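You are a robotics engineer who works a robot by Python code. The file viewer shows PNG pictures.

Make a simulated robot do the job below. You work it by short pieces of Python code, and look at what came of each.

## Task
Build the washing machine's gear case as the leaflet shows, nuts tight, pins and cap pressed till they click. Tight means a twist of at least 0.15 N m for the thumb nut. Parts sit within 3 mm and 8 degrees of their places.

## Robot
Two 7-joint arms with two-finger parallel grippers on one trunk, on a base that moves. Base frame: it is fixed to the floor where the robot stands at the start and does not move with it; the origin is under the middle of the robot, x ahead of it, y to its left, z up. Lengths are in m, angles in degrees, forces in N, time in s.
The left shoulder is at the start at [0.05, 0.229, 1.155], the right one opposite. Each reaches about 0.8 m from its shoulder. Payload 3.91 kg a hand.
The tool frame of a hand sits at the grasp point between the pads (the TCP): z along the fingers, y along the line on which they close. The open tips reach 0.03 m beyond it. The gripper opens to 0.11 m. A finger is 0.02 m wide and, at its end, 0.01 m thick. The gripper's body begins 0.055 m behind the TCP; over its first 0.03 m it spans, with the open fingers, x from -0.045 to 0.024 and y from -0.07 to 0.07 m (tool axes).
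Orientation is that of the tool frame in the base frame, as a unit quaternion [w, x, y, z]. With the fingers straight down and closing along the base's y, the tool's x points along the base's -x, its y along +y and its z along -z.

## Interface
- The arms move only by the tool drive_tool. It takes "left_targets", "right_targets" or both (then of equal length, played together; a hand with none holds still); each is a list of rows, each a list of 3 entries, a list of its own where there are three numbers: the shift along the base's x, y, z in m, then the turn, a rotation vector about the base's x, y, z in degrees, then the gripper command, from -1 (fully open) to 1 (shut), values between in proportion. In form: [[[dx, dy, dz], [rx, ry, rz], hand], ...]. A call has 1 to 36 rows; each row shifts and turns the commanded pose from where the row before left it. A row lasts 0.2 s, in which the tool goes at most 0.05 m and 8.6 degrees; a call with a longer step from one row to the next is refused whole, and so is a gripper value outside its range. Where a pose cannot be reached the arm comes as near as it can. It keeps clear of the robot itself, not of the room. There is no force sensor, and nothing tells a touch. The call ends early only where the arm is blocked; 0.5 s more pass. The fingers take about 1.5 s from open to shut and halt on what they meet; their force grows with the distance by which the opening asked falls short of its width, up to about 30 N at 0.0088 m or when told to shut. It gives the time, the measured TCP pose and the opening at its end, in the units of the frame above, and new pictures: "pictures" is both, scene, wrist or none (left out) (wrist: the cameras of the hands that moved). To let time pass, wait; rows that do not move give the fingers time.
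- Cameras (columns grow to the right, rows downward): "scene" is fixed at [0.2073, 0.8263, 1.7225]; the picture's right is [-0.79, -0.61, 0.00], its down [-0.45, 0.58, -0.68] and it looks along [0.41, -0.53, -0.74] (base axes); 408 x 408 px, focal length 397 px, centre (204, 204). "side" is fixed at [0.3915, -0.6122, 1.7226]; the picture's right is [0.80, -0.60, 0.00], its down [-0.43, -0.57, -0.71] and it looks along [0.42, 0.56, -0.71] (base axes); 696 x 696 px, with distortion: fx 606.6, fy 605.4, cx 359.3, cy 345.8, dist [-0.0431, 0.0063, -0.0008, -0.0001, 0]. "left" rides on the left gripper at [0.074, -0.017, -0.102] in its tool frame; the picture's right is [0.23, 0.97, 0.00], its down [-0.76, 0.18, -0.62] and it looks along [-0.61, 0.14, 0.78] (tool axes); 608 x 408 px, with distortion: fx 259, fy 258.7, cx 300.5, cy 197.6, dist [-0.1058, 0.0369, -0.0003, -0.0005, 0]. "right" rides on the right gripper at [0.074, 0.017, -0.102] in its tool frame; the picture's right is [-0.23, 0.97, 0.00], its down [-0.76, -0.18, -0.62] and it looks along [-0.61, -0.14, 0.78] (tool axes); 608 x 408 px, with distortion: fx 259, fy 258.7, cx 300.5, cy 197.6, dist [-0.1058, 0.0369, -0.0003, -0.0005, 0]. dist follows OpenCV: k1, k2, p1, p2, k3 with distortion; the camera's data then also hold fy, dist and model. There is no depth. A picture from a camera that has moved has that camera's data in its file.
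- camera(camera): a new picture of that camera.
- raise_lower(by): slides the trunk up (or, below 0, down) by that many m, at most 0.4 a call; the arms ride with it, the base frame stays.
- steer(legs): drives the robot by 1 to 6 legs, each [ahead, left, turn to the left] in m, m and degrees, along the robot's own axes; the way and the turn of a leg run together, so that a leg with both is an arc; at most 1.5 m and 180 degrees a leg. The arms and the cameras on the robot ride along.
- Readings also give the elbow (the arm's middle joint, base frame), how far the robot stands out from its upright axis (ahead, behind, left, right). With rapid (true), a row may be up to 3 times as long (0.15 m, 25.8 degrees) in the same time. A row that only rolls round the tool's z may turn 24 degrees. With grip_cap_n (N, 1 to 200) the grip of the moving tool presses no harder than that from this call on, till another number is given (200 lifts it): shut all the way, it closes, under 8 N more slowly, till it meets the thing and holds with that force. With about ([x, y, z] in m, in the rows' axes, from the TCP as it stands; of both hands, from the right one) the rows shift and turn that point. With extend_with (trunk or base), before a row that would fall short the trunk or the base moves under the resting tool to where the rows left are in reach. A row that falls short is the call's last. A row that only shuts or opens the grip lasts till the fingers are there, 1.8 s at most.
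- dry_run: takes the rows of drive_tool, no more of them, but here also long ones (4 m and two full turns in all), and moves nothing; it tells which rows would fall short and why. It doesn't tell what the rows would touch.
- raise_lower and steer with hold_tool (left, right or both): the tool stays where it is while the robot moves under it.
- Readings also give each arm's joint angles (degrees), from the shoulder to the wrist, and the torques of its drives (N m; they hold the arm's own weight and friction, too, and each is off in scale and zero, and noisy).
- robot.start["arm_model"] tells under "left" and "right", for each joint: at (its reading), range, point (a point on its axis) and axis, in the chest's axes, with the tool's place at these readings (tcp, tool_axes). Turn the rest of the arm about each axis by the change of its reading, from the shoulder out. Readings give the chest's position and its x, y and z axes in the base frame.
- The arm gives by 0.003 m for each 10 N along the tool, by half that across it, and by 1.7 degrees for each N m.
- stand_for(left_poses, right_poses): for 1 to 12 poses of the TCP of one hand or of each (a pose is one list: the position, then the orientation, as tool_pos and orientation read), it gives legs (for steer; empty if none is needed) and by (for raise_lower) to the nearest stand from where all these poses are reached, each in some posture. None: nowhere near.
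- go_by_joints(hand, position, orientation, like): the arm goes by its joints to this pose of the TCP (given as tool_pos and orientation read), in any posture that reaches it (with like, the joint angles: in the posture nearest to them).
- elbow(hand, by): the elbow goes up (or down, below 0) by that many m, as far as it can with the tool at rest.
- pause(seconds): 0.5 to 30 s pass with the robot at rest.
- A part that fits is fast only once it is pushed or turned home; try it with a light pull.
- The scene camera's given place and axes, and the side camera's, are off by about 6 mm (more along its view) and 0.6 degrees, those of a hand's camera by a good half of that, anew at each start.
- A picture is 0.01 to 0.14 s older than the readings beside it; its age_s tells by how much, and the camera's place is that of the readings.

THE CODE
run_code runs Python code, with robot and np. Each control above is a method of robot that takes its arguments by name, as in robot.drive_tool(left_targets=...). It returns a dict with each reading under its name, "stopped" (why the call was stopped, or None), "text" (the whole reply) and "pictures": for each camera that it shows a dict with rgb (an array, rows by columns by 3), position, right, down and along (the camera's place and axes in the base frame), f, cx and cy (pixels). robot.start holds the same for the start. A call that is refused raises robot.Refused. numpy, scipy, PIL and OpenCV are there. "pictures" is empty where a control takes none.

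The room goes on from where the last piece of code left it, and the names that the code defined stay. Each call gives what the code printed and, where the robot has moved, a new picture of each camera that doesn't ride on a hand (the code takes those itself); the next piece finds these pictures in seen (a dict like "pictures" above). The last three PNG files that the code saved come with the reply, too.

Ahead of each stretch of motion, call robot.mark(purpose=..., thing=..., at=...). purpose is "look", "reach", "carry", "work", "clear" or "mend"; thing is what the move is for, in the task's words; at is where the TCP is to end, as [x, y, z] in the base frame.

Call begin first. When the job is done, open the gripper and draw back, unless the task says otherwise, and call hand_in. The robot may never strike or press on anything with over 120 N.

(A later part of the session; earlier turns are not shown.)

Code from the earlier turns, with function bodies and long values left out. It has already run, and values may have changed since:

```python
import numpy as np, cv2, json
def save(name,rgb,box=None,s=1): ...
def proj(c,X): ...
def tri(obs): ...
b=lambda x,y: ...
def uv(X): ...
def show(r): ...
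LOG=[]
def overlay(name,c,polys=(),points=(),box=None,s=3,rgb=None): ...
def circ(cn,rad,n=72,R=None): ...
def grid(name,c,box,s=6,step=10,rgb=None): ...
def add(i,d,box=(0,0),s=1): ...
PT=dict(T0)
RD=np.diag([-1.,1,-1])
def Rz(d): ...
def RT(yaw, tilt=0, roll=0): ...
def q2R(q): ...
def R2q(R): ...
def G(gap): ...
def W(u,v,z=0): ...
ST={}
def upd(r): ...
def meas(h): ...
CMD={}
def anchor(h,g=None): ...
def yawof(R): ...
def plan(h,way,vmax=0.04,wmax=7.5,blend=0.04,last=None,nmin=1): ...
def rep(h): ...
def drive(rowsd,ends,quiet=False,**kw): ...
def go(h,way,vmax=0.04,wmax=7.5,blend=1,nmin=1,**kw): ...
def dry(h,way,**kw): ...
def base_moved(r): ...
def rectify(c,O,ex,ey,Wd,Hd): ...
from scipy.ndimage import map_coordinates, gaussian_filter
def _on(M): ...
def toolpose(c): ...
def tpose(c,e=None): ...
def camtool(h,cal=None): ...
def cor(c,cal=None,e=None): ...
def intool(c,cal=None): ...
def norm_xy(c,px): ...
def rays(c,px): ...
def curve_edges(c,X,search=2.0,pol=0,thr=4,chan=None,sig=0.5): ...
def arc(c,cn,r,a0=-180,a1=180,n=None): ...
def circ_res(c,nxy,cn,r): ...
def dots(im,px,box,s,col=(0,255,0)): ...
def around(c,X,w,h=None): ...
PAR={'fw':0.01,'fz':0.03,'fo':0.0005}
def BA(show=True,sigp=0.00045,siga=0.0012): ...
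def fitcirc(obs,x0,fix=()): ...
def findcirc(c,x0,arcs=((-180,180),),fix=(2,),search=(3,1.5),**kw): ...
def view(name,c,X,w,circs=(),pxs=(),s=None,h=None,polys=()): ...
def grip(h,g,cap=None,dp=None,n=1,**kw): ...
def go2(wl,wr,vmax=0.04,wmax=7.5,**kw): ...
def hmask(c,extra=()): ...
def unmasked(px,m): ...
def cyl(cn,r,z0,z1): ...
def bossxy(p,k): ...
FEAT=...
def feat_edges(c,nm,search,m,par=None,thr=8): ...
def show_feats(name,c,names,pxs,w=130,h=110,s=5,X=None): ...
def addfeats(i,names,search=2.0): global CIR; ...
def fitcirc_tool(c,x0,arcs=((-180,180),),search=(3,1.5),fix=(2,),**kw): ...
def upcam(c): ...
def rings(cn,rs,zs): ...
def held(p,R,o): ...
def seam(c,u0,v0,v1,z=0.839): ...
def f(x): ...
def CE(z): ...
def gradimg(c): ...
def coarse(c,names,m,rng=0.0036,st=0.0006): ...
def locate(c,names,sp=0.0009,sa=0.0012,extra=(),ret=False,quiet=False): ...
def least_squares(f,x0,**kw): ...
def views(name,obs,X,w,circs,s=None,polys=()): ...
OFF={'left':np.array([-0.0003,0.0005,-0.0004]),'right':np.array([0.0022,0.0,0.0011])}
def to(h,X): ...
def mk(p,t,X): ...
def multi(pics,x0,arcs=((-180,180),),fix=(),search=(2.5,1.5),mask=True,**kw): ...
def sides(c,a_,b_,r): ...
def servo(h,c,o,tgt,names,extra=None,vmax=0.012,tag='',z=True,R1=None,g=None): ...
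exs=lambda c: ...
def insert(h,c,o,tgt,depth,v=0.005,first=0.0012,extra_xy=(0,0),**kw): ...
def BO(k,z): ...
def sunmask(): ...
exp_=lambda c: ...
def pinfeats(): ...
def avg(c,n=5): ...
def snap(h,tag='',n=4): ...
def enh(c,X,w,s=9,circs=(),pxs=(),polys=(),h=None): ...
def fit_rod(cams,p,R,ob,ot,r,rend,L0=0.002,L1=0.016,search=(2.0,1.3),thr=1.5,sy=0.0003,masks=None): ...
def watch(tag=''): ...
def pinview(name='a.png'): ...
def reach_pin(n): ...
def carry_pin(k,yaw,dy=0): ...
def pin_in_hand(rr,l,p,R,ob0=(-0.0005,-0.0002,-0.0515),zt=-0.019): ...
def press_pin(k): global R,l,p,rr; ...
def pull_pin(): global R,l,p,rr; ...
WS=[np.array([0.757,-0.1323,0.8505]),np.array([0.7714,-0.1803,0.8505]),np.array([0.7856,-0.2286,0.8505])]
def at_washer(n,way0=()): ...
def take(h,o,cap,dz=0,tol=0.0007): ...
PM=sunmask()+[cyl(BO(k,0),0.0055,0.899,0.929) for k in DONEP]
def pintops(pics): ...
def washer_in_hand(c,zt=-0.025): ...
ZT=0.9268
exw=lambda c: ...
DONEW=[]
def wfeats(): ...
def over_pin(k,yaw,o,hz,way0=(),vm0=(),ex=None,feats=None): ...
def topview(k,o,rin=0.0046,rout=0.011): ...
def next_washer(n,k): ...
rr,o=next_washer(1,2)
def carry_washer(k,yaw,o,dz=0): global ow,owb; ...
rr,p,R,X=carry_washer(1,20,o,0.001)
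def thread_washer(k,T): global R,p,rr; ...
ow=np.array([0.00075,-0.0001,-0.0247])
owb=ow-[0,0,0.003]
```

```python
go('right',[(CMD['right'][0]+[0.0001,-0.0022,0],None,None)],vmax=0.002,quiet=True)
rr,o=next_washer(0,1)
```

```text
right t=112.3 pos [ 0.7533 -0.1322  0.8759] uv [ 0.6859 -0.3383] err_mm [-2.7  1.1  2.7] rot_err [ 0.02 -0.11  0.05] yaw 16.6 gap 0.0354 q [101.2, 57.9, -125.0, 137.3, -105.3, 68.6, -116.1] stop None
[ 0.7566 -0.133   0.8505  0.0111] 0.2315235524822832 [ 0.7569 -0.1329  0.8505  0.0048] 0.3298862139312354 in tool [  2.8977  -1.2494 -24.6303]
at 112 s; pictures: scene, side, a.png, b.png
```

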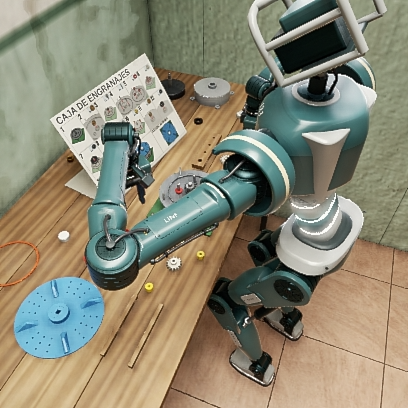

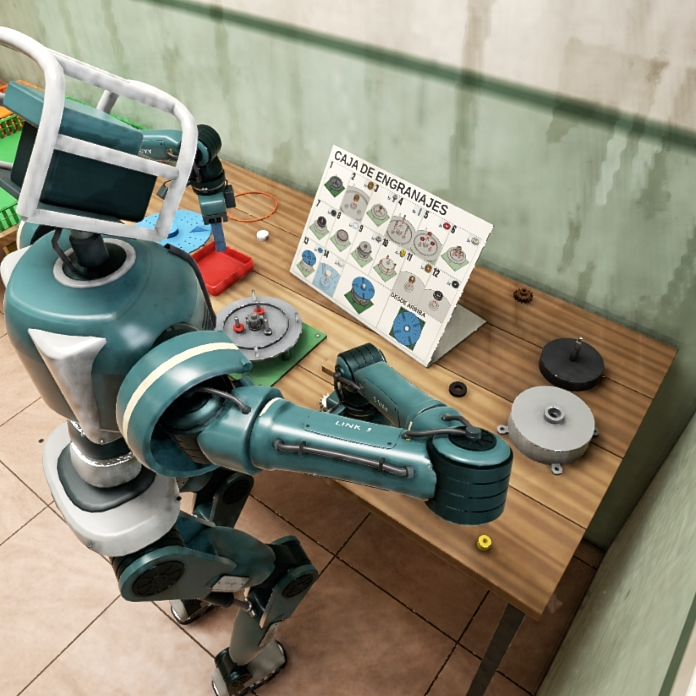

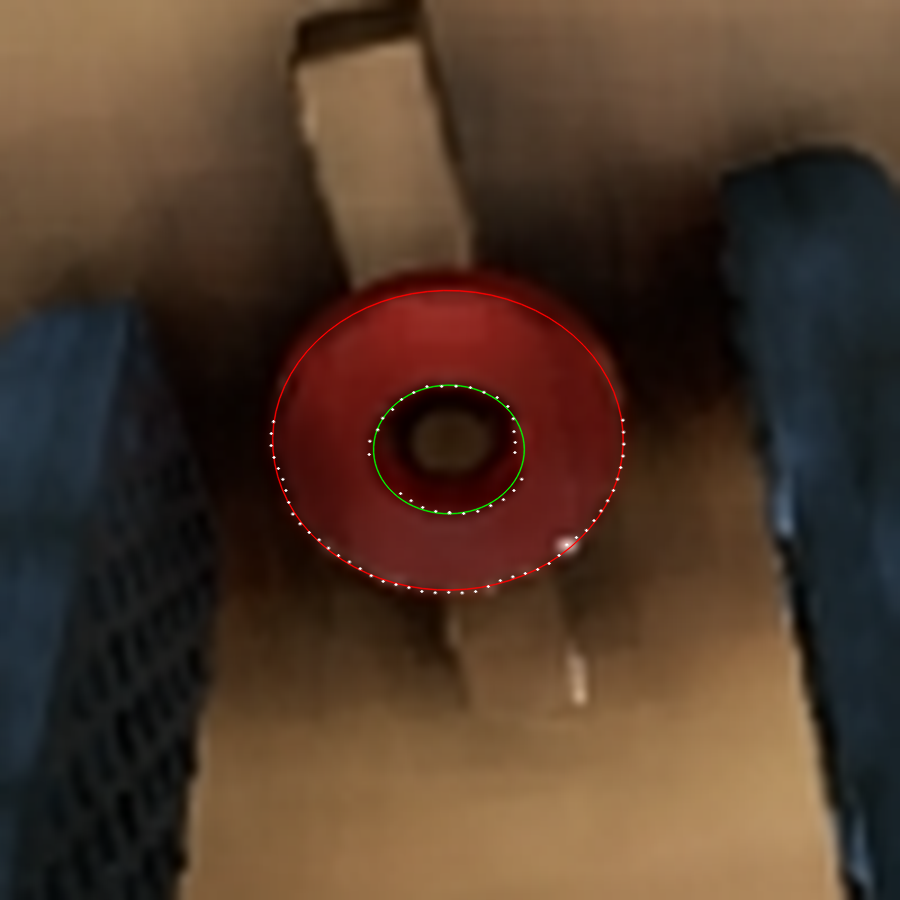

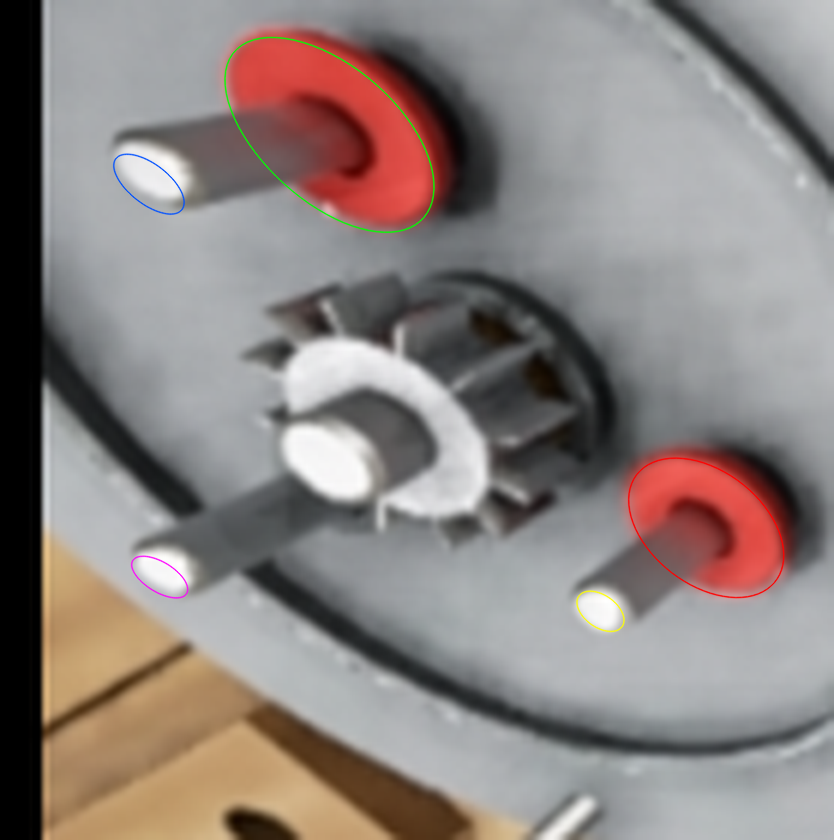

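```python
rr,p,R,X=carry_washer(3,64,o)
```

```text
right t=113.7 pos [ 0.7579 -0.1325  0.8756] uv [ 0.6902 -0.3399] err_mm [-1.2  1.2  2.4] rot_err [ 0.02 -0.11  0.05] yaw 16.6 gap 0.0213 q [101.3, 57.9, -124.7, 136.8, -104.9, 68.7, -116.6] stop None
right t=116.9 pos [0.7564 0.1782 0.9847] uv [ 0.776  -0.0413] err_mm [-1.8  1.7  2.7] rot_err [ 0.06 -0.1  -0.09] yaw 63.9 gap 0.0213 q [106.1, -3.0, -99.0, 103.8, -76.5, 76.9, -139.8] stop None
locate 91 e [ 0.7 -0.1 -0.8] [-0.02 -0.01  0.01] pose-cmd [-0.79  1.76  0.64] 
off [-1.53  0.78  0.14]
washer [ -1.2029   0.1073 -24.7     11.1   ] 0.2090133424163138 [ -1.1098   0.0049 -24.7      4.4041] 0.2120280426816611
pin top [-0.68  0.8  -0.43] [array([-0.2,  0.2]), array([-0.1, -0.2])]
at 117 s; pictures: scene, side, a.png
```

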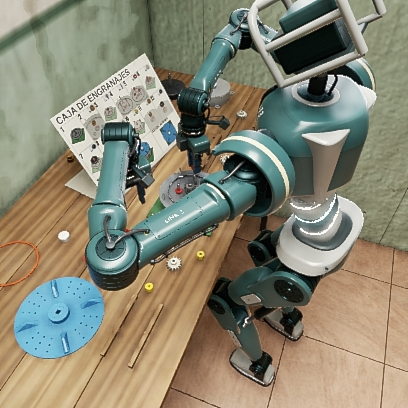

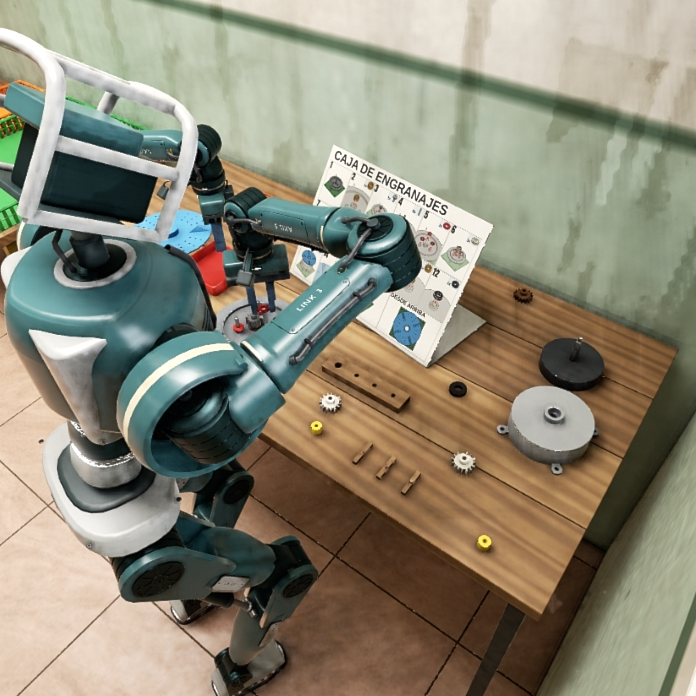

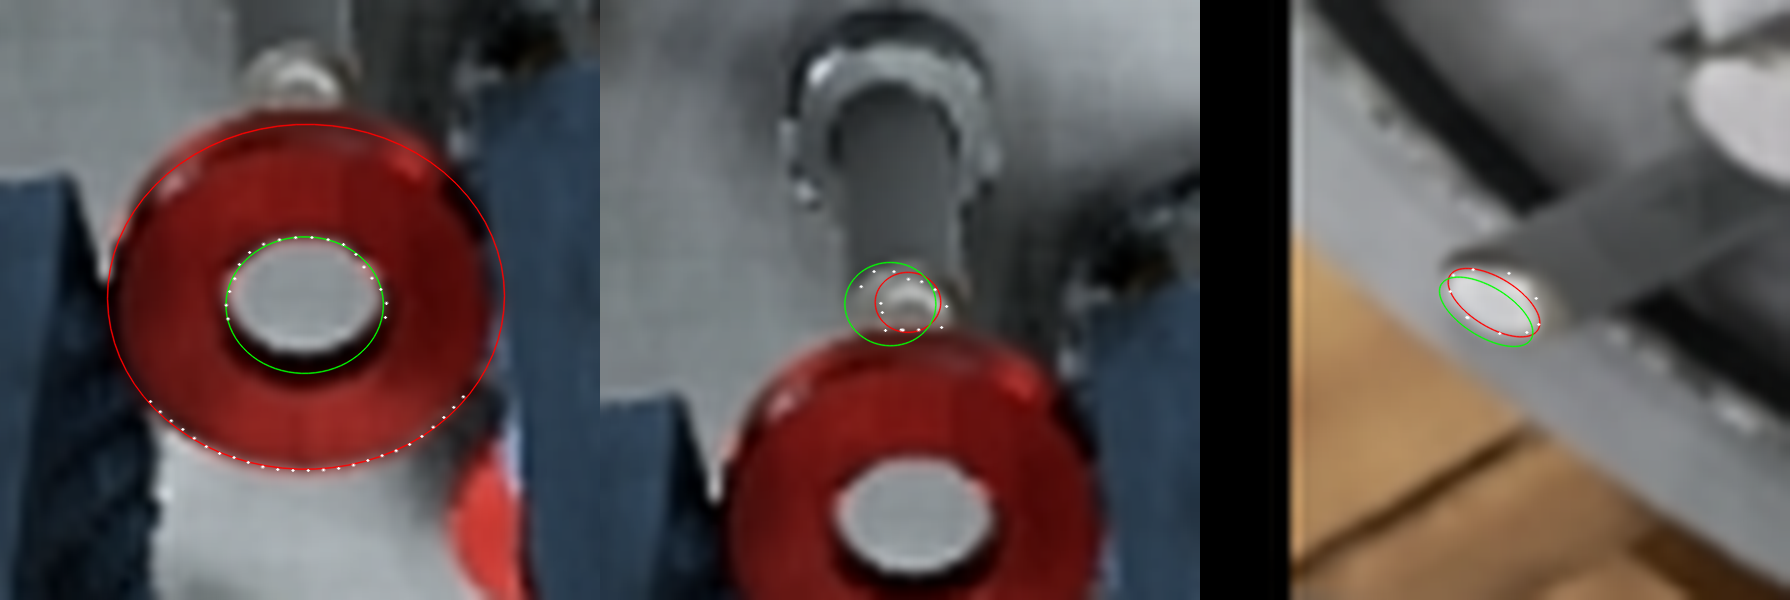

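```python
ow=np.array([-0.0011,0.0,-0.0247]); owb=ow-[0,0,0.003]
thread_washer(3,BO(3,0.9264)+[-0.0005,0.0006,0])
```

```text
locate 93 e [-0.7  0.3 -1.8] [-0.04  0.02  0.04] pose-cmd [-1.46  2.51  0.81] 
  off mm [-0.66  0.73  0.18] gap 0.0213 t 118.0
right t=119.4 pos [0.7601 0.1784 0.9468] uv [ 0.7796 -0.0421] err_mm [-0.4  2.1  1.5] rot_err [ 0.12 -0.19 -0.15] yaw 63.9 gap 0.0213 q [102.6, -4.0, -103.0, 103.5, -80.7, 73.8, -139.1] stop None
locate 94 e [-0.2  0.5 -0.6] [-0.03 -0.02  0.04] pose-cmd [-0.7   2.    0.56] 
[ 0.4062 -0.0861 -8.6489]
at 119 s; pictures: scene, side, a.png
```

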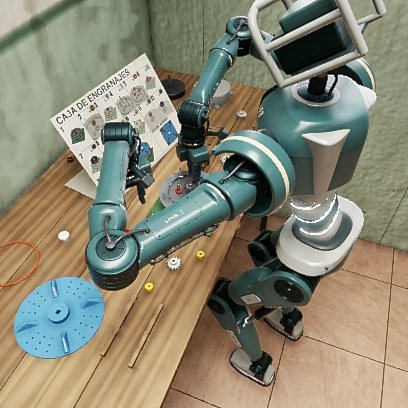

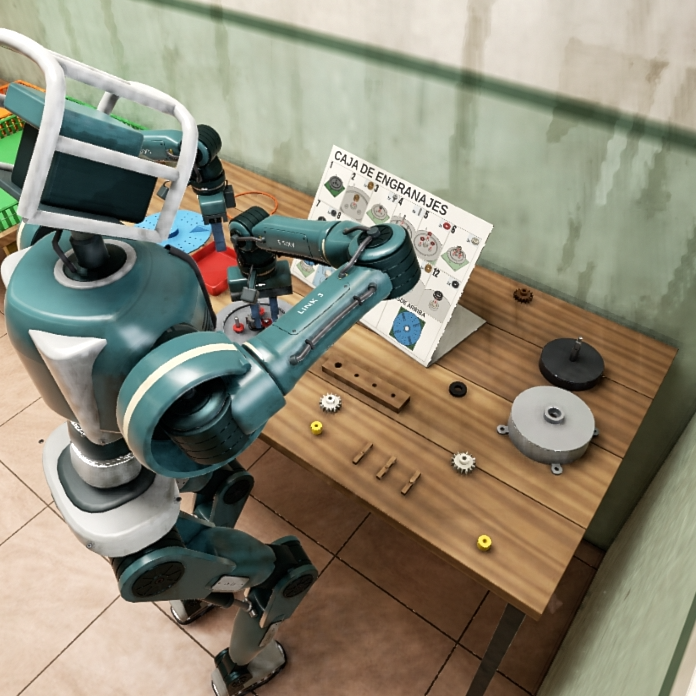

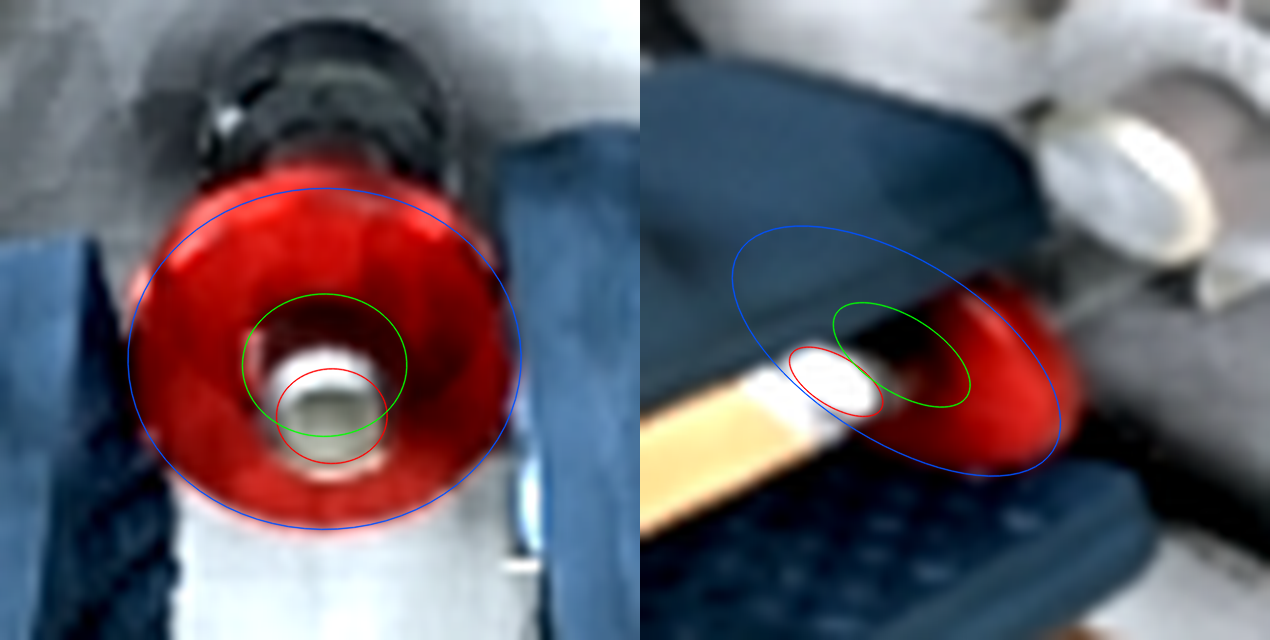

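```python
GE={}
iw=[c['i'] for c in LOG if c.get('tag')=='wash_pre'][0]; print(iw)
for nm,pics in(('gearA',[4,5,6,14,iw]),('gearB',[7,2,3]),('gearC',[4,2,3])):
    x,e,obs=multi(pics,[*PT[nm],0.0045],search=(1.5,1.2),pol=-1); GE[nm]=x[:3]; print(nm,x,e,PT[nm],len(obs))
    if nm=='gearA': oa=obs; xa=x
views('a.png',[oa[1],oa[3],oa[4]],xa[:3]-[0,0,0.008],40,[xa,[*xa[:3],0.008],[*xa[:2],xa[2]-0.008,0.0155],[*xa[:2],xa[2]-0.008,0.0212],[*xa[:2],xa[2]-0.02,0.0212]],s=6);
```

```text
62
gearA [ 0.7757 -0.0085  0.8599  0.0039] 0.2522595936822966 [ 0.7754 -0.0088  0.8593] 5
gearB [ 0.8823 -0.2516  0.8561  0.0035] 0.12484985044625099 [ 0.8826 -0.2509  0.8558] 2
gearC [0.6439 0.4089 0.8602 0.0036] 0.15410438036937033 [0.6432 0.4077 0.8586] 3
at 119 s; pictures: a.png
```

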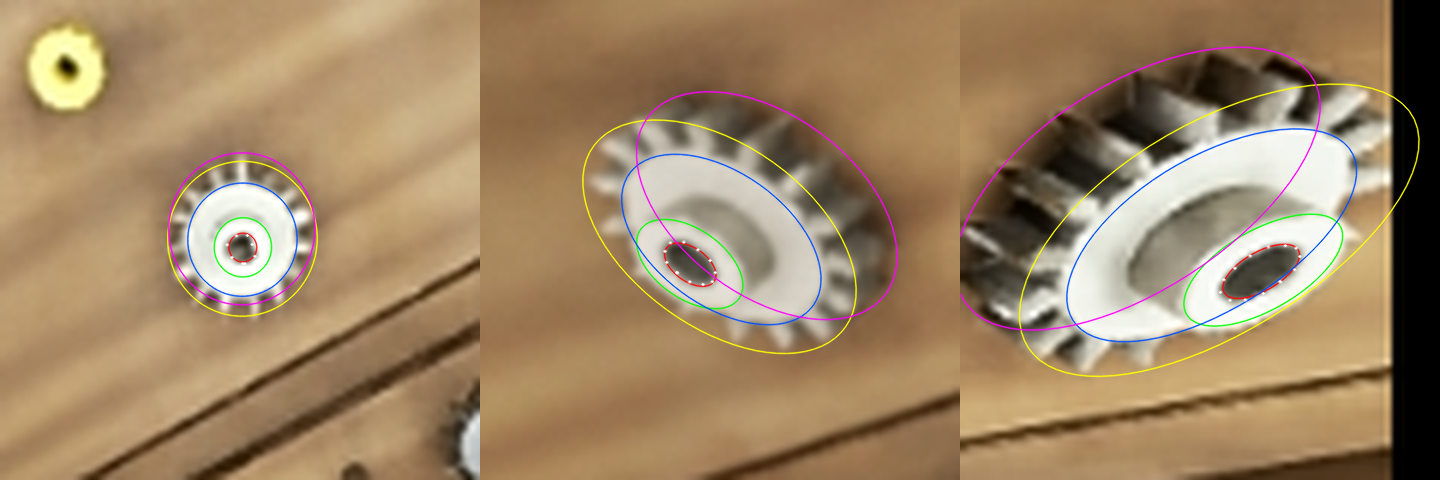

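```python
def polar(c,cn,r0,r1,n=720,m=8):
    t=np.arange(n)*2*np.pi/n; rs=np.linspace(r0,r1,m)
    X=np.array(cn)+np.stack([rs[:,None]*np.cos(t),rs[:,None]*np.sin(t),np.zeros((m,n))],-1); q=proj(c,X.reshape(-1,3))-0.5
    im=np.asarray(c['rgb'],float).min(2); return t,map_coordinates(im,[q[:,1],q[:,0]],order=1,cval=np.nan).reshape(m,n),q.reshape(m,n,2)
def phase(c,cn,r0,r1,N,mask=None):
    t,v,q=polar(c,cn,r0,r1); ok=~np.isnan(v).any(0)
    if mask is not None: ok&=~mask[q[...,1].round().astype(int).clip(0,407),q[...,0].round().astype(int).clip(0,607)].any(0)
    s=np.nan_to_num(v).mean(0); from scipy.ndimage import gaussian_filter1d as gf
    w=ok.astype(float); s=(s-gf(s*w,720/N/2,mode='wrap')/(gf(w,720/N/2,mode='wrap')+1e-9))*w
    z=(s*np.exp(1j*N*t)).sum(); return np.degrees(np.angle(z))/N,abs(z)/(np.abs(s).sum()+1e-9)
def teeth(cn,r0,r1,N,ph): return [np.array([np.array(cn)+r*np.array([np.cos(a_),np.sin(a_),0]) for r in(r0,r1)]) for a_ in np.radians(ph+np.arange(N)*360/N)]
def at_gear(h,Gn,yaw,way0=(),vm0=()):
    X=[*Gn[:2],0.883]; mk('reach','planet gear',X)
    go(h,list(way0)+[(to(h,[*Gn[:2],0.90]),RT(yaw),G(0.034)),(to(h,X),None,None)],vmax=list(vm0)+[0.03,0.009])
    q=snap(h,'gear_at'); c=cor(q); p,R=tpose(q)
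    x,e,px=findcirc(c,[*Gn[:2],0.86,0.0043],search=(5,2.5,1.3),pol=-1)
    g,e2,px2=findcirc(c,[*x[:2],0.852,0.008],arcs=[(-70,70)],search=(1.5,1.2),pol=-1); o=RD@R.T@(x[:3]-p)
    ph=phase(c,[*x[:2],0.8515],0.0168,0.0198,15,hmask(q)); print(x,e,g,e2,'in tool',o*1000,'phase',ph)
    view('a.png',c,Gn,55,[x,g],[px,px2],polys=teeth([*x[:2],0.8515],0.0155,0.021,15,ph[0])); return q,o
mk('clear','washer',CMD['right'][0]+[0,0,0.025])
grip('right',G(0.030),quiet=True); DONEW.append(3)
p0=CMD['right'][0]; OFF['right']=np.array([0.0,0.001,0.0012]); Gn=GE['gearA']
rr,o=at_gear('right',Gn,25,[(p0+[0,0,0.022],None,None),(to('right',[*(0.35*p0[:2]+0.65*Gn[:2]),0.965]),RT(38),G(0.034))],[0.02,0.04])
l=watch(); ph=phase(cor(l),CE(0.9155),0.013,0.0165,12); print(ph)
save('b.png',view(None,cor(l),CE(0.91),70,[[*BO(j,0.902),0.011] for j in DONEW]+[[*BO(j,ZT),0.003] for j in(1,2,3)],s=8,polys=teeth(CE(0.9155),0.012,0.017,12,ph[0])))
```

```text
right t=122.7 pos [ 0.7743 -0.0092  0.8835] uv [ 0.7406 -0.2262] err_mm [-1.4  0.3  1.7] rot_err [ 0.    0.   -0.04] yaw 25.0 gap 0.0337 q [101.4, 28.3, -119.4, 126.8, -96.4, 64.8, -107.7] stop None
[ 0.7752 -0.0095  0.86    0.0049] 0.3538858021126436 [ 0.7744 -0.0096  0.852   0.0082] 0.0869935488854472 in tool [  0.8413  -1.2886 -22.4686] phase (np.float64(-1.9607386887706544), np.float64(0.5371873491467284))
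(np.float64(-8.303083745487514), np.float64(0.14979206454886101))
at 123 s; pictures: scene, side, a.png, b.png
```

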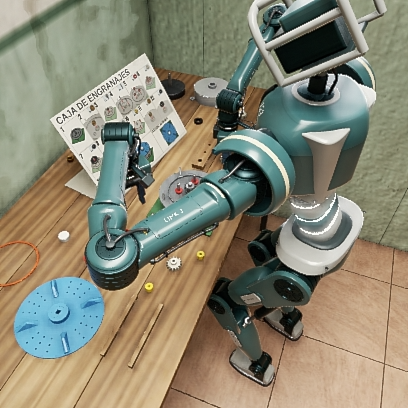

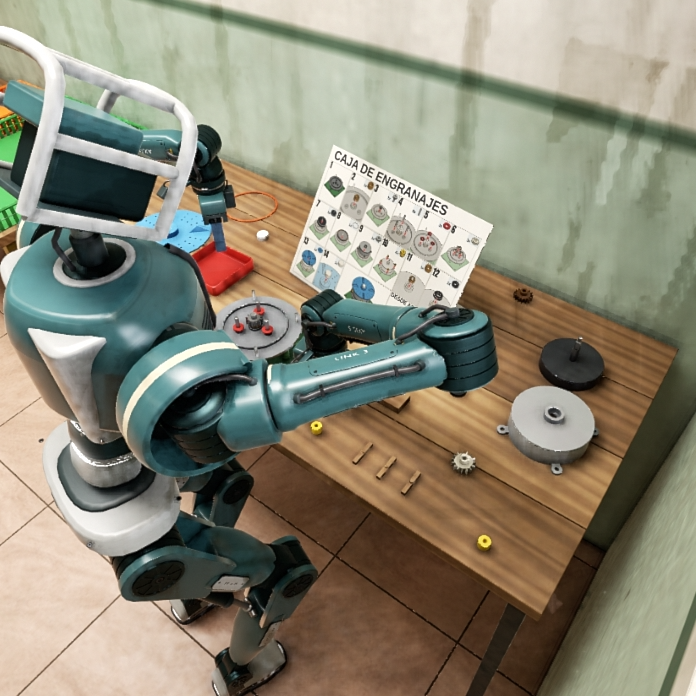

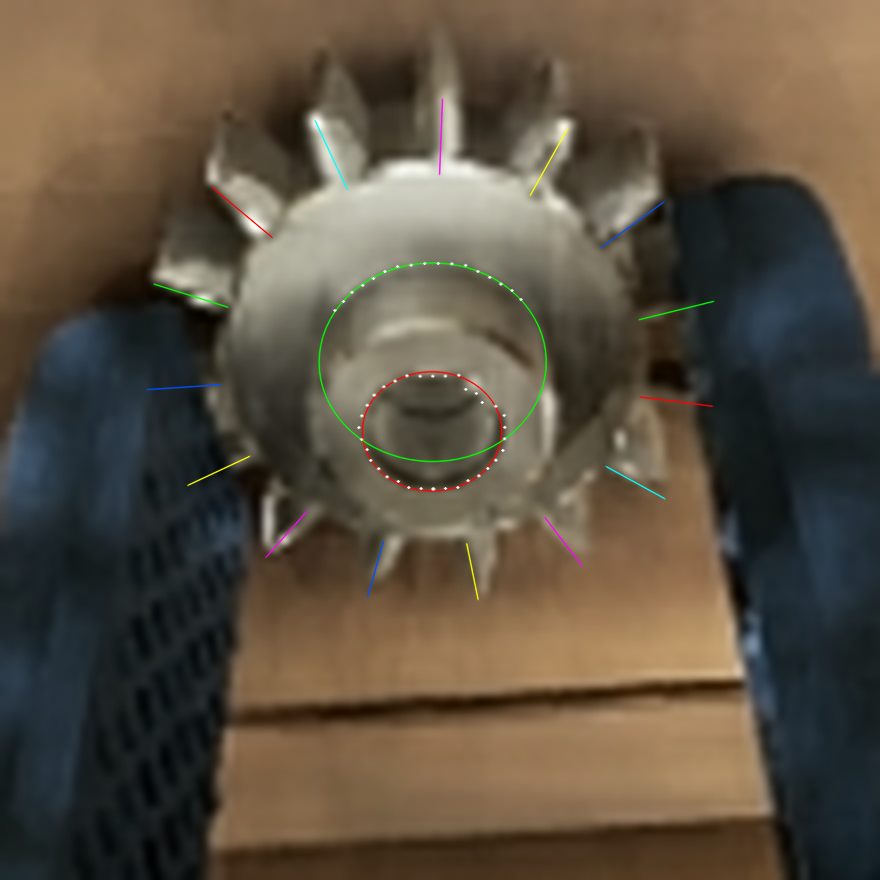

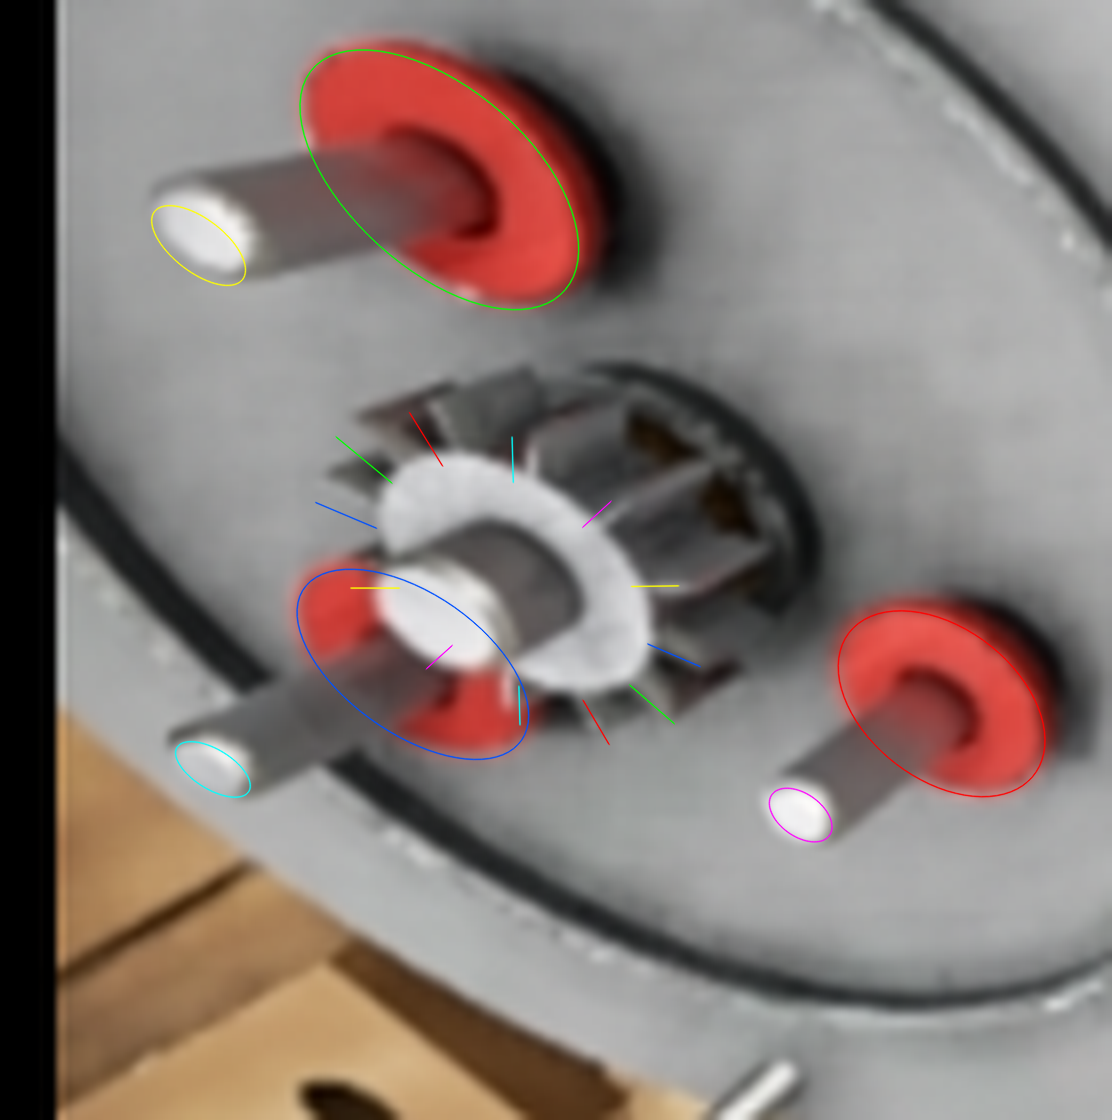

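```python
DONEG=[]
def gmask(c,h='right'):
    tp=c['hands'][h][0]
    return PM+[cyl(BO(k,0),0.012,0.898,0.903) for k in(1,2,3)]+[cyl(BO(k,0),0.022,0.901,0.915) for k in DONEG]+[cyl(tp,0.022,tp[2]-0.044,tp[2]-0.029)]
def gfeats(): return ['rim','lip_i','lip_o']
def over_gear(h,k,yaw,hz,way0,vm0):
    R1=RT(yaw); T=BO(k,ZT+hz+0.043)
    go(h,list(way0)+[(to(h,T+[0,0,0.012]),R1,None),(to(h,T),None,None)],vmax=list(vm0)+[0.04,0.012])
    q=snap(h,'gear_over',6); p,R=locate(q,gfeats(),extra=gmask(q,h)); OFF[h]=p-q['cp']; return q,p,R
def gear_in_hand(q,zt=-0.023):
    u_=upcam(q)
    x,e,px=findcirc(u_,[0,0,zt,0.0047],search=(3,2,1.3),pol=-1)
    g,e2,px2=findcirc(u_,[*x[:2],zt-0.008,0.0155],arcs=[(-45,45)],fix=(2,3),search=(2,1.2),pol=1)
    ph=phase(u_,[*x[:2],zt-0.0085],0.0168,0.0198,15,hmask(q)); print('gear',x*1000,e,g*1000,e2,'phase in hand',ph)
    return x[:3],ph[0],view(None,u_,x[:3]-[0,0,0.008],48,[x,g],[px,px2],s=7,polys=teeth([*x[:2],zt-0.0085],0.0155,0.021,15,ph[0]))
take('right',[0.0005,-0.0014],15,dz=0.0004)
mk('carry','planet gear',BO(2,0.945)); p0=CMD['right'][0]; OFF['right']=np.array([-0.0003,0.001,0.0008])
rr,p,R=over_gear('right',2,44,0.025,[(p0+[0,0,0.02],None,None),(p0+[0,0.02,0.1],None,None)],[0.015,0.04])
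og,pg,im=gear_in_hand(rr)
ps=phase(cor(rr),CE(0.915),0.013,0.016,12); print(ps)
save('a.png',np.hstack([im,view(None,cor(rr),0.5*(CE(0.915)+BO(2,0.92)),48,[[*BO(2,ZT),0.003],[*CE(0.9155),0.012]],s=7,polys=teeth(CE(0.915),0.012,0.017,12,ps[0]))]))
```

```text
right t=124.2 pos [ 0.7758 -0.0084  0.8825] uv [ 0.7423 -0.2258] err_mm [-0.9  2.1  0.3] rot_err [ 0.    0.   -0.04] yaw 25.0 gap 0.0159 q [101.4, 28.3, -119.4, 126.5, -96.2, 64.9, -108.1] stop None
right t=127.0 pos [0.7739 0.2346 0.9948] uv [0.8086 0.008 ] err_mm [1.  1.2 0.8] rot_err [ 0.02  0.26 -0.21] yaw 43.8 gap 0.0159 q [107.1, -12.6, -99.0, 88.6, -72.4, 77.9, -125.7] stop None
locate 98 e [ 1.4 -0.7 -0.7] [0.02 0.04 0.01] pose-cmd [ 2.09  1.09 -0.47] rim:191/-0.15 lip_i:74/0.11 lip_o:6/0.67
gear [ -0.476    0.3468 -23.       4.4089] 0.4124299340860405 [ -1.4109   0.0547 -31.      15.5   ] 0.2712555411242588 phase in hand (np.float64(-1.1938547524803245), np.float64(0.5238588405536825))
(np.float64(13.835063785225602), np.float64(0.332573436725704))
at 127 s; pictures: scene, side, a.png
```

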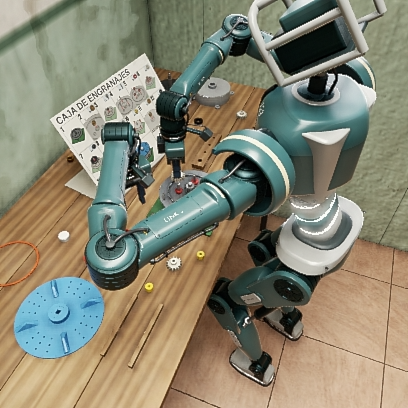

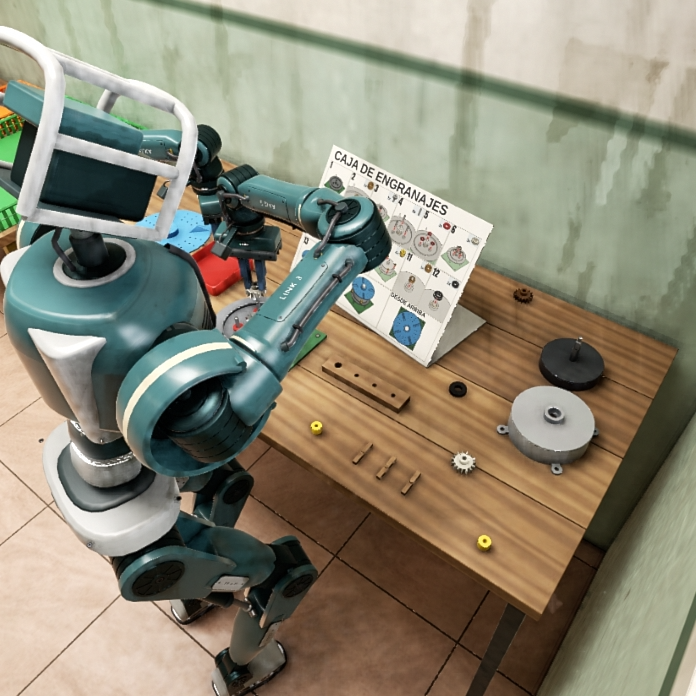

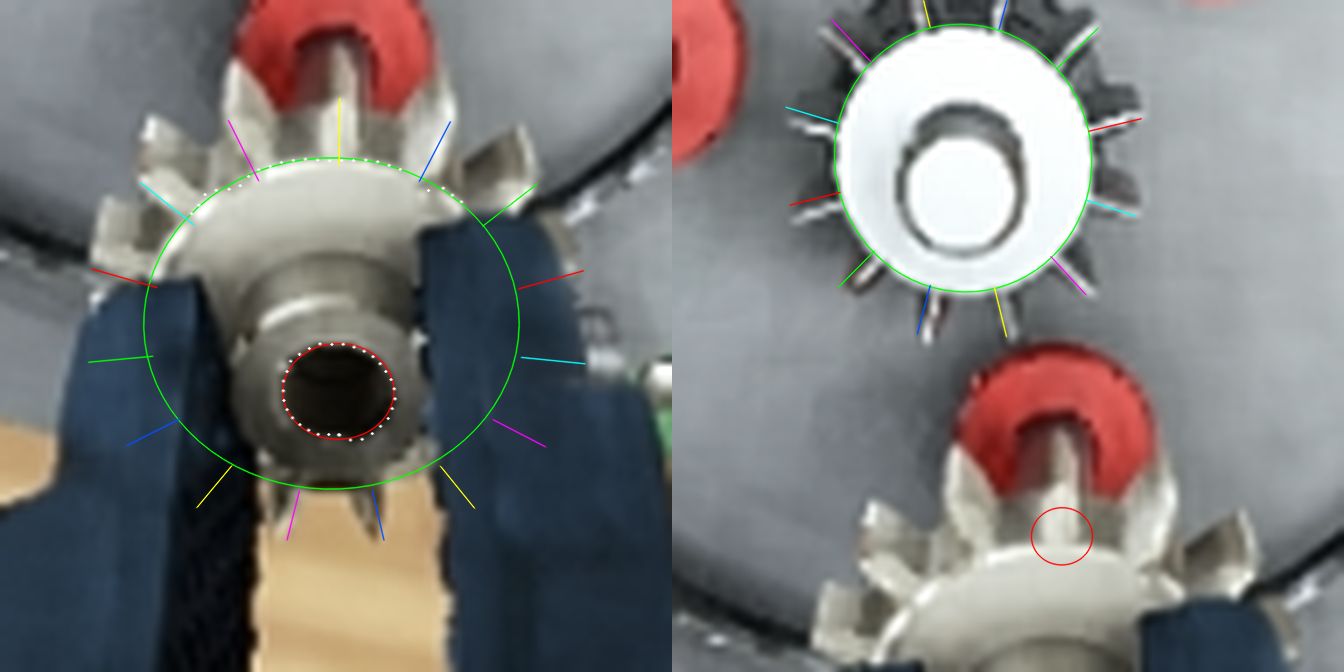

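```python
def varcs(c,nm):
    fn,arcs,pol=FEAT[nm]
    if not callable(arcs): return arcs
    cn,r=fn(PAR); d=np.array(c['position'])-cn; return arcs(np.hypot(d[0],d[1]),d[2],r)
def inner(k):
    def f(d,h,r):
        t=(r-k*h)/d
        if t<=-0.95: return []
        a_=np.degrees(np.arccos(np.clip(t,-1,1))); return [(a_,360-a_)]
    return f
def outer(k):
    def f(d,h,r):
        t=(r+k*h)/d
        if t>=0.97: return []
        a_=np.degrees(np.arccos(t)); return [(-a_,a_)]
    return f
FEAT['rim']=(FEAT['rim'][0],inner(0.0),0); FEAT['lip_i']=(FEAT['lip_i'][0],inner(0.2),-1); FEAT['lip_o']=(FEAT['lip_o'][0],outer(0.05),1)
FKW={}
def feat_edges(c,nm,search,m,par=None,thr=8):
    fn,_,pol=FEAT[nm]; cn,r=fn(par or PAR); A_=varcs(c,nm)
    if not A_: return np.zeros((0,2))
    return unmasked(np.vstack([curve_edges(c,arc(c,cn,r,a0,a1),search,-pol,thr) for a0,a1 in A_]),m)
import inspect
def coarse(c,names,m,rng=0.0036,st=0.0006):
    gx,gy=gradimg(c); cc=cor(c,e=np.zeros(6)); Xs=[];Ns=[];Pl=[]
    for n in names:
        fn,_,pol=FEAT[n]; cn,r=fn(PAR)
        for a0,a1 in varcs(cc,n):
            X=arc(cc,cn,r,a0,a1); q=proj(cc,X); t=np.gradient(q,axis=0); t/=np.linalg.norm(t,axis=1)[:,None]
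            ok=(q[:,0]>8)&(q[:,0]<600)&(q[:,1]>8)&(q[:,1]<400); ok[ok]=~m[q[ok,1].astype(int),q[ok,0].astype(int)]
            k=max(1,ok.sum()//40); Xs.append(X[ok][::k]); Ns.append(np.c_[t[:,1],-t[:,0]][ok][::k]); Pl.append(np.full(len(Xs[-1]),-pol))
    X=np.vstack(Xs);N=np.vstack(Ns);Pl=np.concatenate(Pl); best=(-1e9,None); g=np.arange(-rng,rng+1e-9,st)
    for dz in g[::2]:
        for dx in g:
            for dy in g:
                d=np.array([dx,dy,dz]); q=np.round(proj(cc,X-d)-0.5).astype(int); q[:,0]=q[:,0].clip(0,607); q[:,1]=q[:,1].clip(0,407)
                v=gx[q[:,1],q[:,0]]*N[:,:1]+gy[q[:,1],q[:,0]]*N[:,1:]
                sc=np.where(Pl==0,np.linalg.norm(v,axis=1)/1.73,Pl*v.mean(1)).clip(-15,15).mean()*(1-0.01*(d@d)/1e-6/2)
                if sc>best[0]: best=(sc,d)
    return best[1]
p,R,pxs=locate(rr,gfeats(),extra=gmask(rr),ret=True)
show_feats('b.png',cor(rr),gfeats(),pxs,w=140,h=115,s=4)
l=snap('left','gear_over',6); locate(l,gfeats(),extra=gmask(l)); LW=l['i']
def gearcirc(p,R,og): 
    return [[*held(p,R,og+[0,0,dz]),r_] for dz,r_ in((0,0.008),(-0.008,0.0155),(-0.02,0.0155),(-0.018,0.021))]
og=np.array([-0.0008,0.0001,-0.023]); t=held(p,R,og)
save('a.png',view(None,cor(l),t-[0,0,0.018],55,gearcirc(p,R,og)+[[*BO(2,ZT),0.003]],s=9))
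```

```text
locate 98 e [ 0.4 -0.8  0.3] [-0.01 -0.01  0.  ] pose-cmd [1.05 0.9  0.54] rim:213/0.13 lip_i:166/-0.21
locate 99 e [ 0.1  0.8 -0.3] [-0.09  0.   -0.  ] pose-cmd [1.95 1.34 0.28] rim:54/0.30 lip_i:29/-0.50 lip_o:86/-0.14
at 127 s; pictures: b.png, a.png
```

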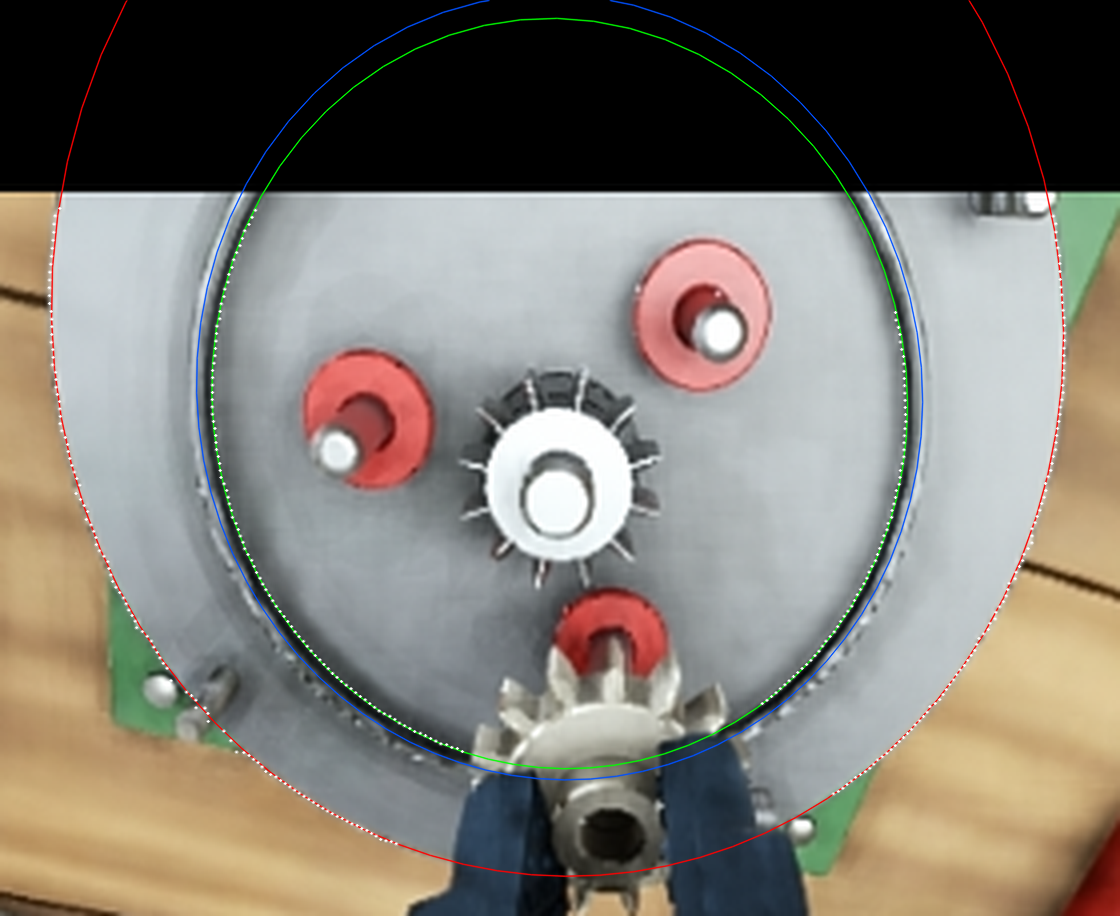

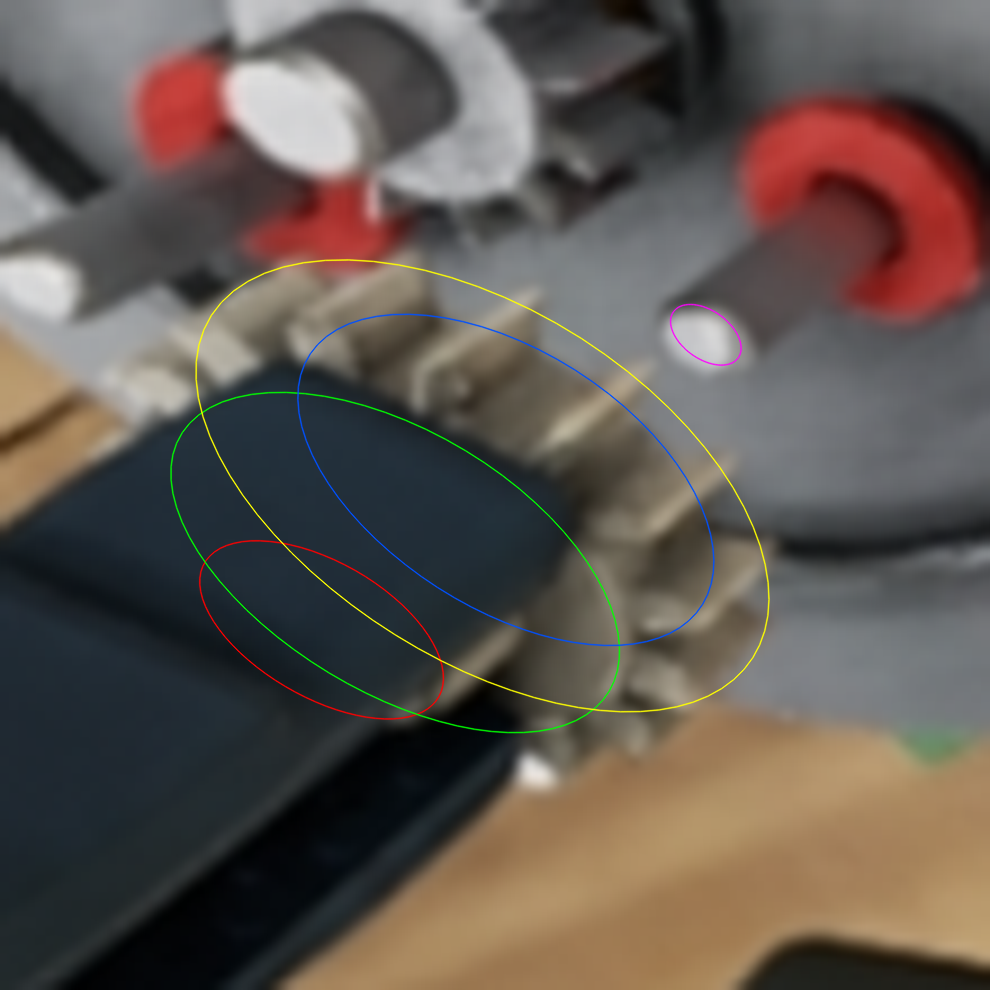

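```python
ogb=og-[0,0,0.02]
rr=servo('right',rr,ogb,BO(2,ZT+0.0025),gfeats(),gmask,R1=RT(50.2)); p,R=tpose(rr)
def gearview(k,h='right',q=None):
    q=q or rr; p,R=tpose(q); t=held(p,R,og)
    w=watch() if h=='right' else rwatch()
    save('a.png',np.hstack([view(None,c,t-[0,0,0.016],55,gearcirc(p,R,og)[:3]+[[*BO(k,ZT),0.003]],s=6) for c in(cor(q),cor(w))]))
gearview(2)
```

```text
locate 100 e [0.6 0.4 0. ] [-0.01 -0.03  0.  ] pose-cmd [-0.11  1.47  0.81] 
  off mm [-1.09  0.53  0.27] gap 0.0159 t 128.0
at 128 s; pictures: scene, side, a.png
```

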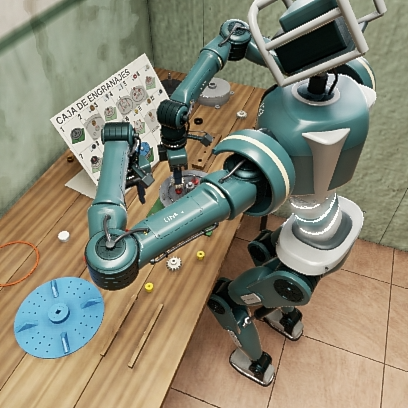

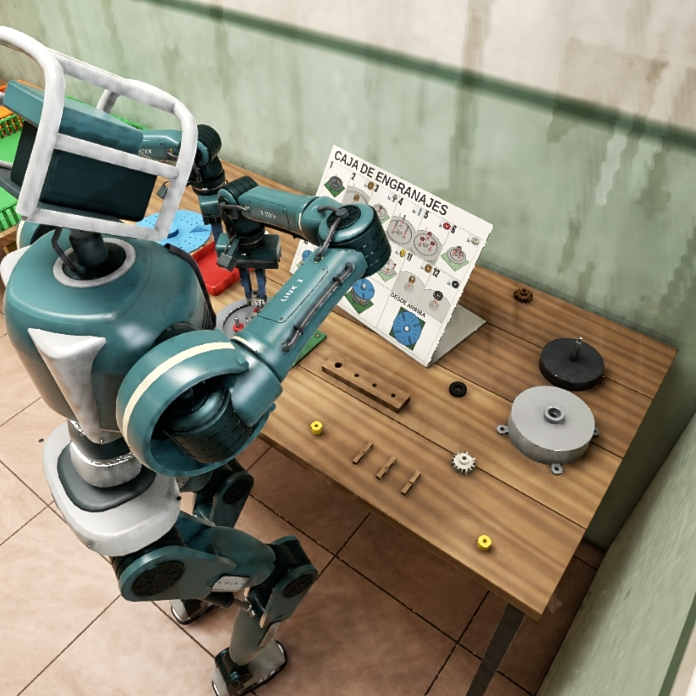

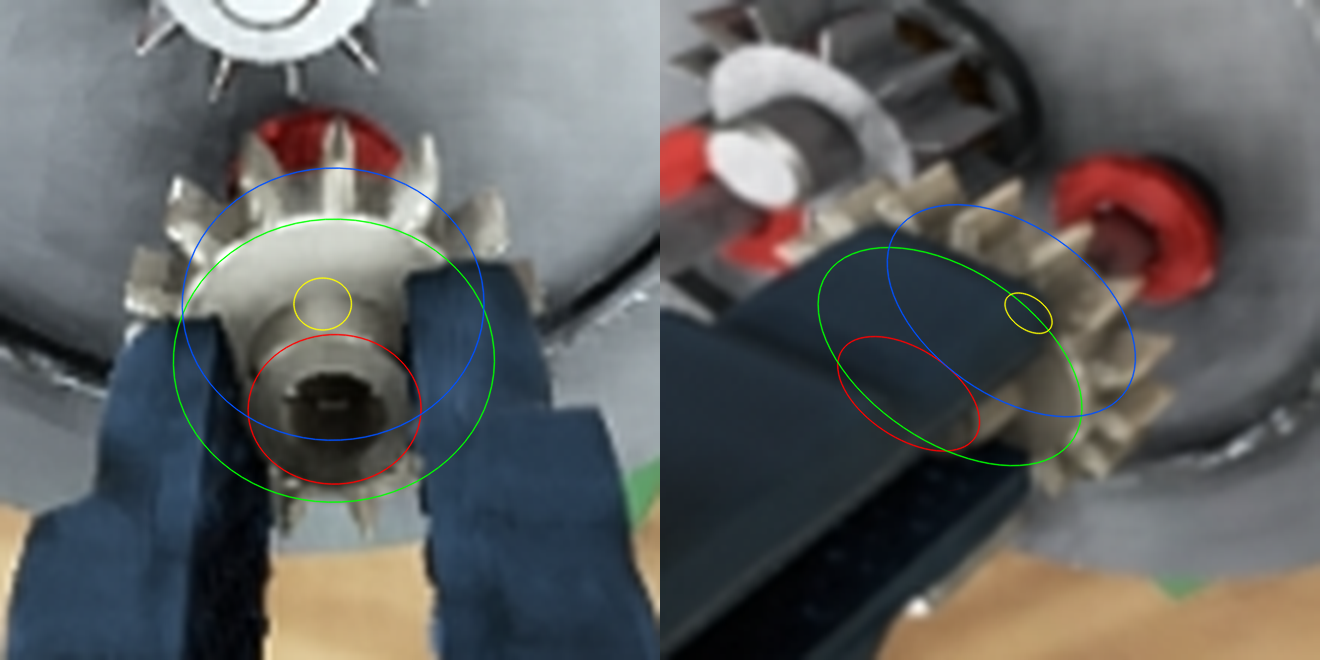

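```python
def seat_gear(h,k,q,T):
    insert(h,q,ogb,T,0.008,v=0.004,first=0.0002,quiet=True)
    q2=snap(h,'gear_on'); p,R=locate(q2,gfeats(),extra=gmask(q2,h),quiet=True); e=held(p,R,ogb)-BO(k,T[2]); print('threaded',e*1000)
    x,_,_=findcirc(upcam(q2),[*og,0.0045],search=(2.5,1.3),pol=-1); print('in hand',x*1000)
    if e[2]>-0.0062 or np.hypot(*(x[:2]-og[:2]))>0.0013: gearview(k,h,q2); print('CHECK'); return q2
    insert(h,q2,ogb,BO(k,0.9028),0.0,v=0.005,first=0.001,quiet=True)
    q3=snap(h,'gear_down'); p,R=locate(q3,gfeats(),extra=gmask(q3,h),quiet=True); print('down',(held(p,R,ogb)-BO(k,0.902))*1000,ST[h+'_joint torques'])
    gearview(k,h,q3); return q3
rr=seat_gear('right',2,rr,BO(2,ZT))
```

```text
locate 102 e [-0.4  0.5  0.6] [-0.   -0.03 -0.  ] pose-cmd [-0.69  1.47  1.11] 
threaded [-0.6389 -0.0909 -7.6971]
in hand [ -0.2763   0.2932 -23.       4.4826]
locate 103 e [ 0.3  0.5 -0. ] [-0.01 -0.04 -0.  ] pose-cmd [-0.33  1.2   1.74] 
down [ 0.3841 -0.1962  1.4345] [11.68, 1.18, 5.88, -1.03, -0.05, 0.02, 0.04]
at 131 s; pictures: scene, side, a.png
```

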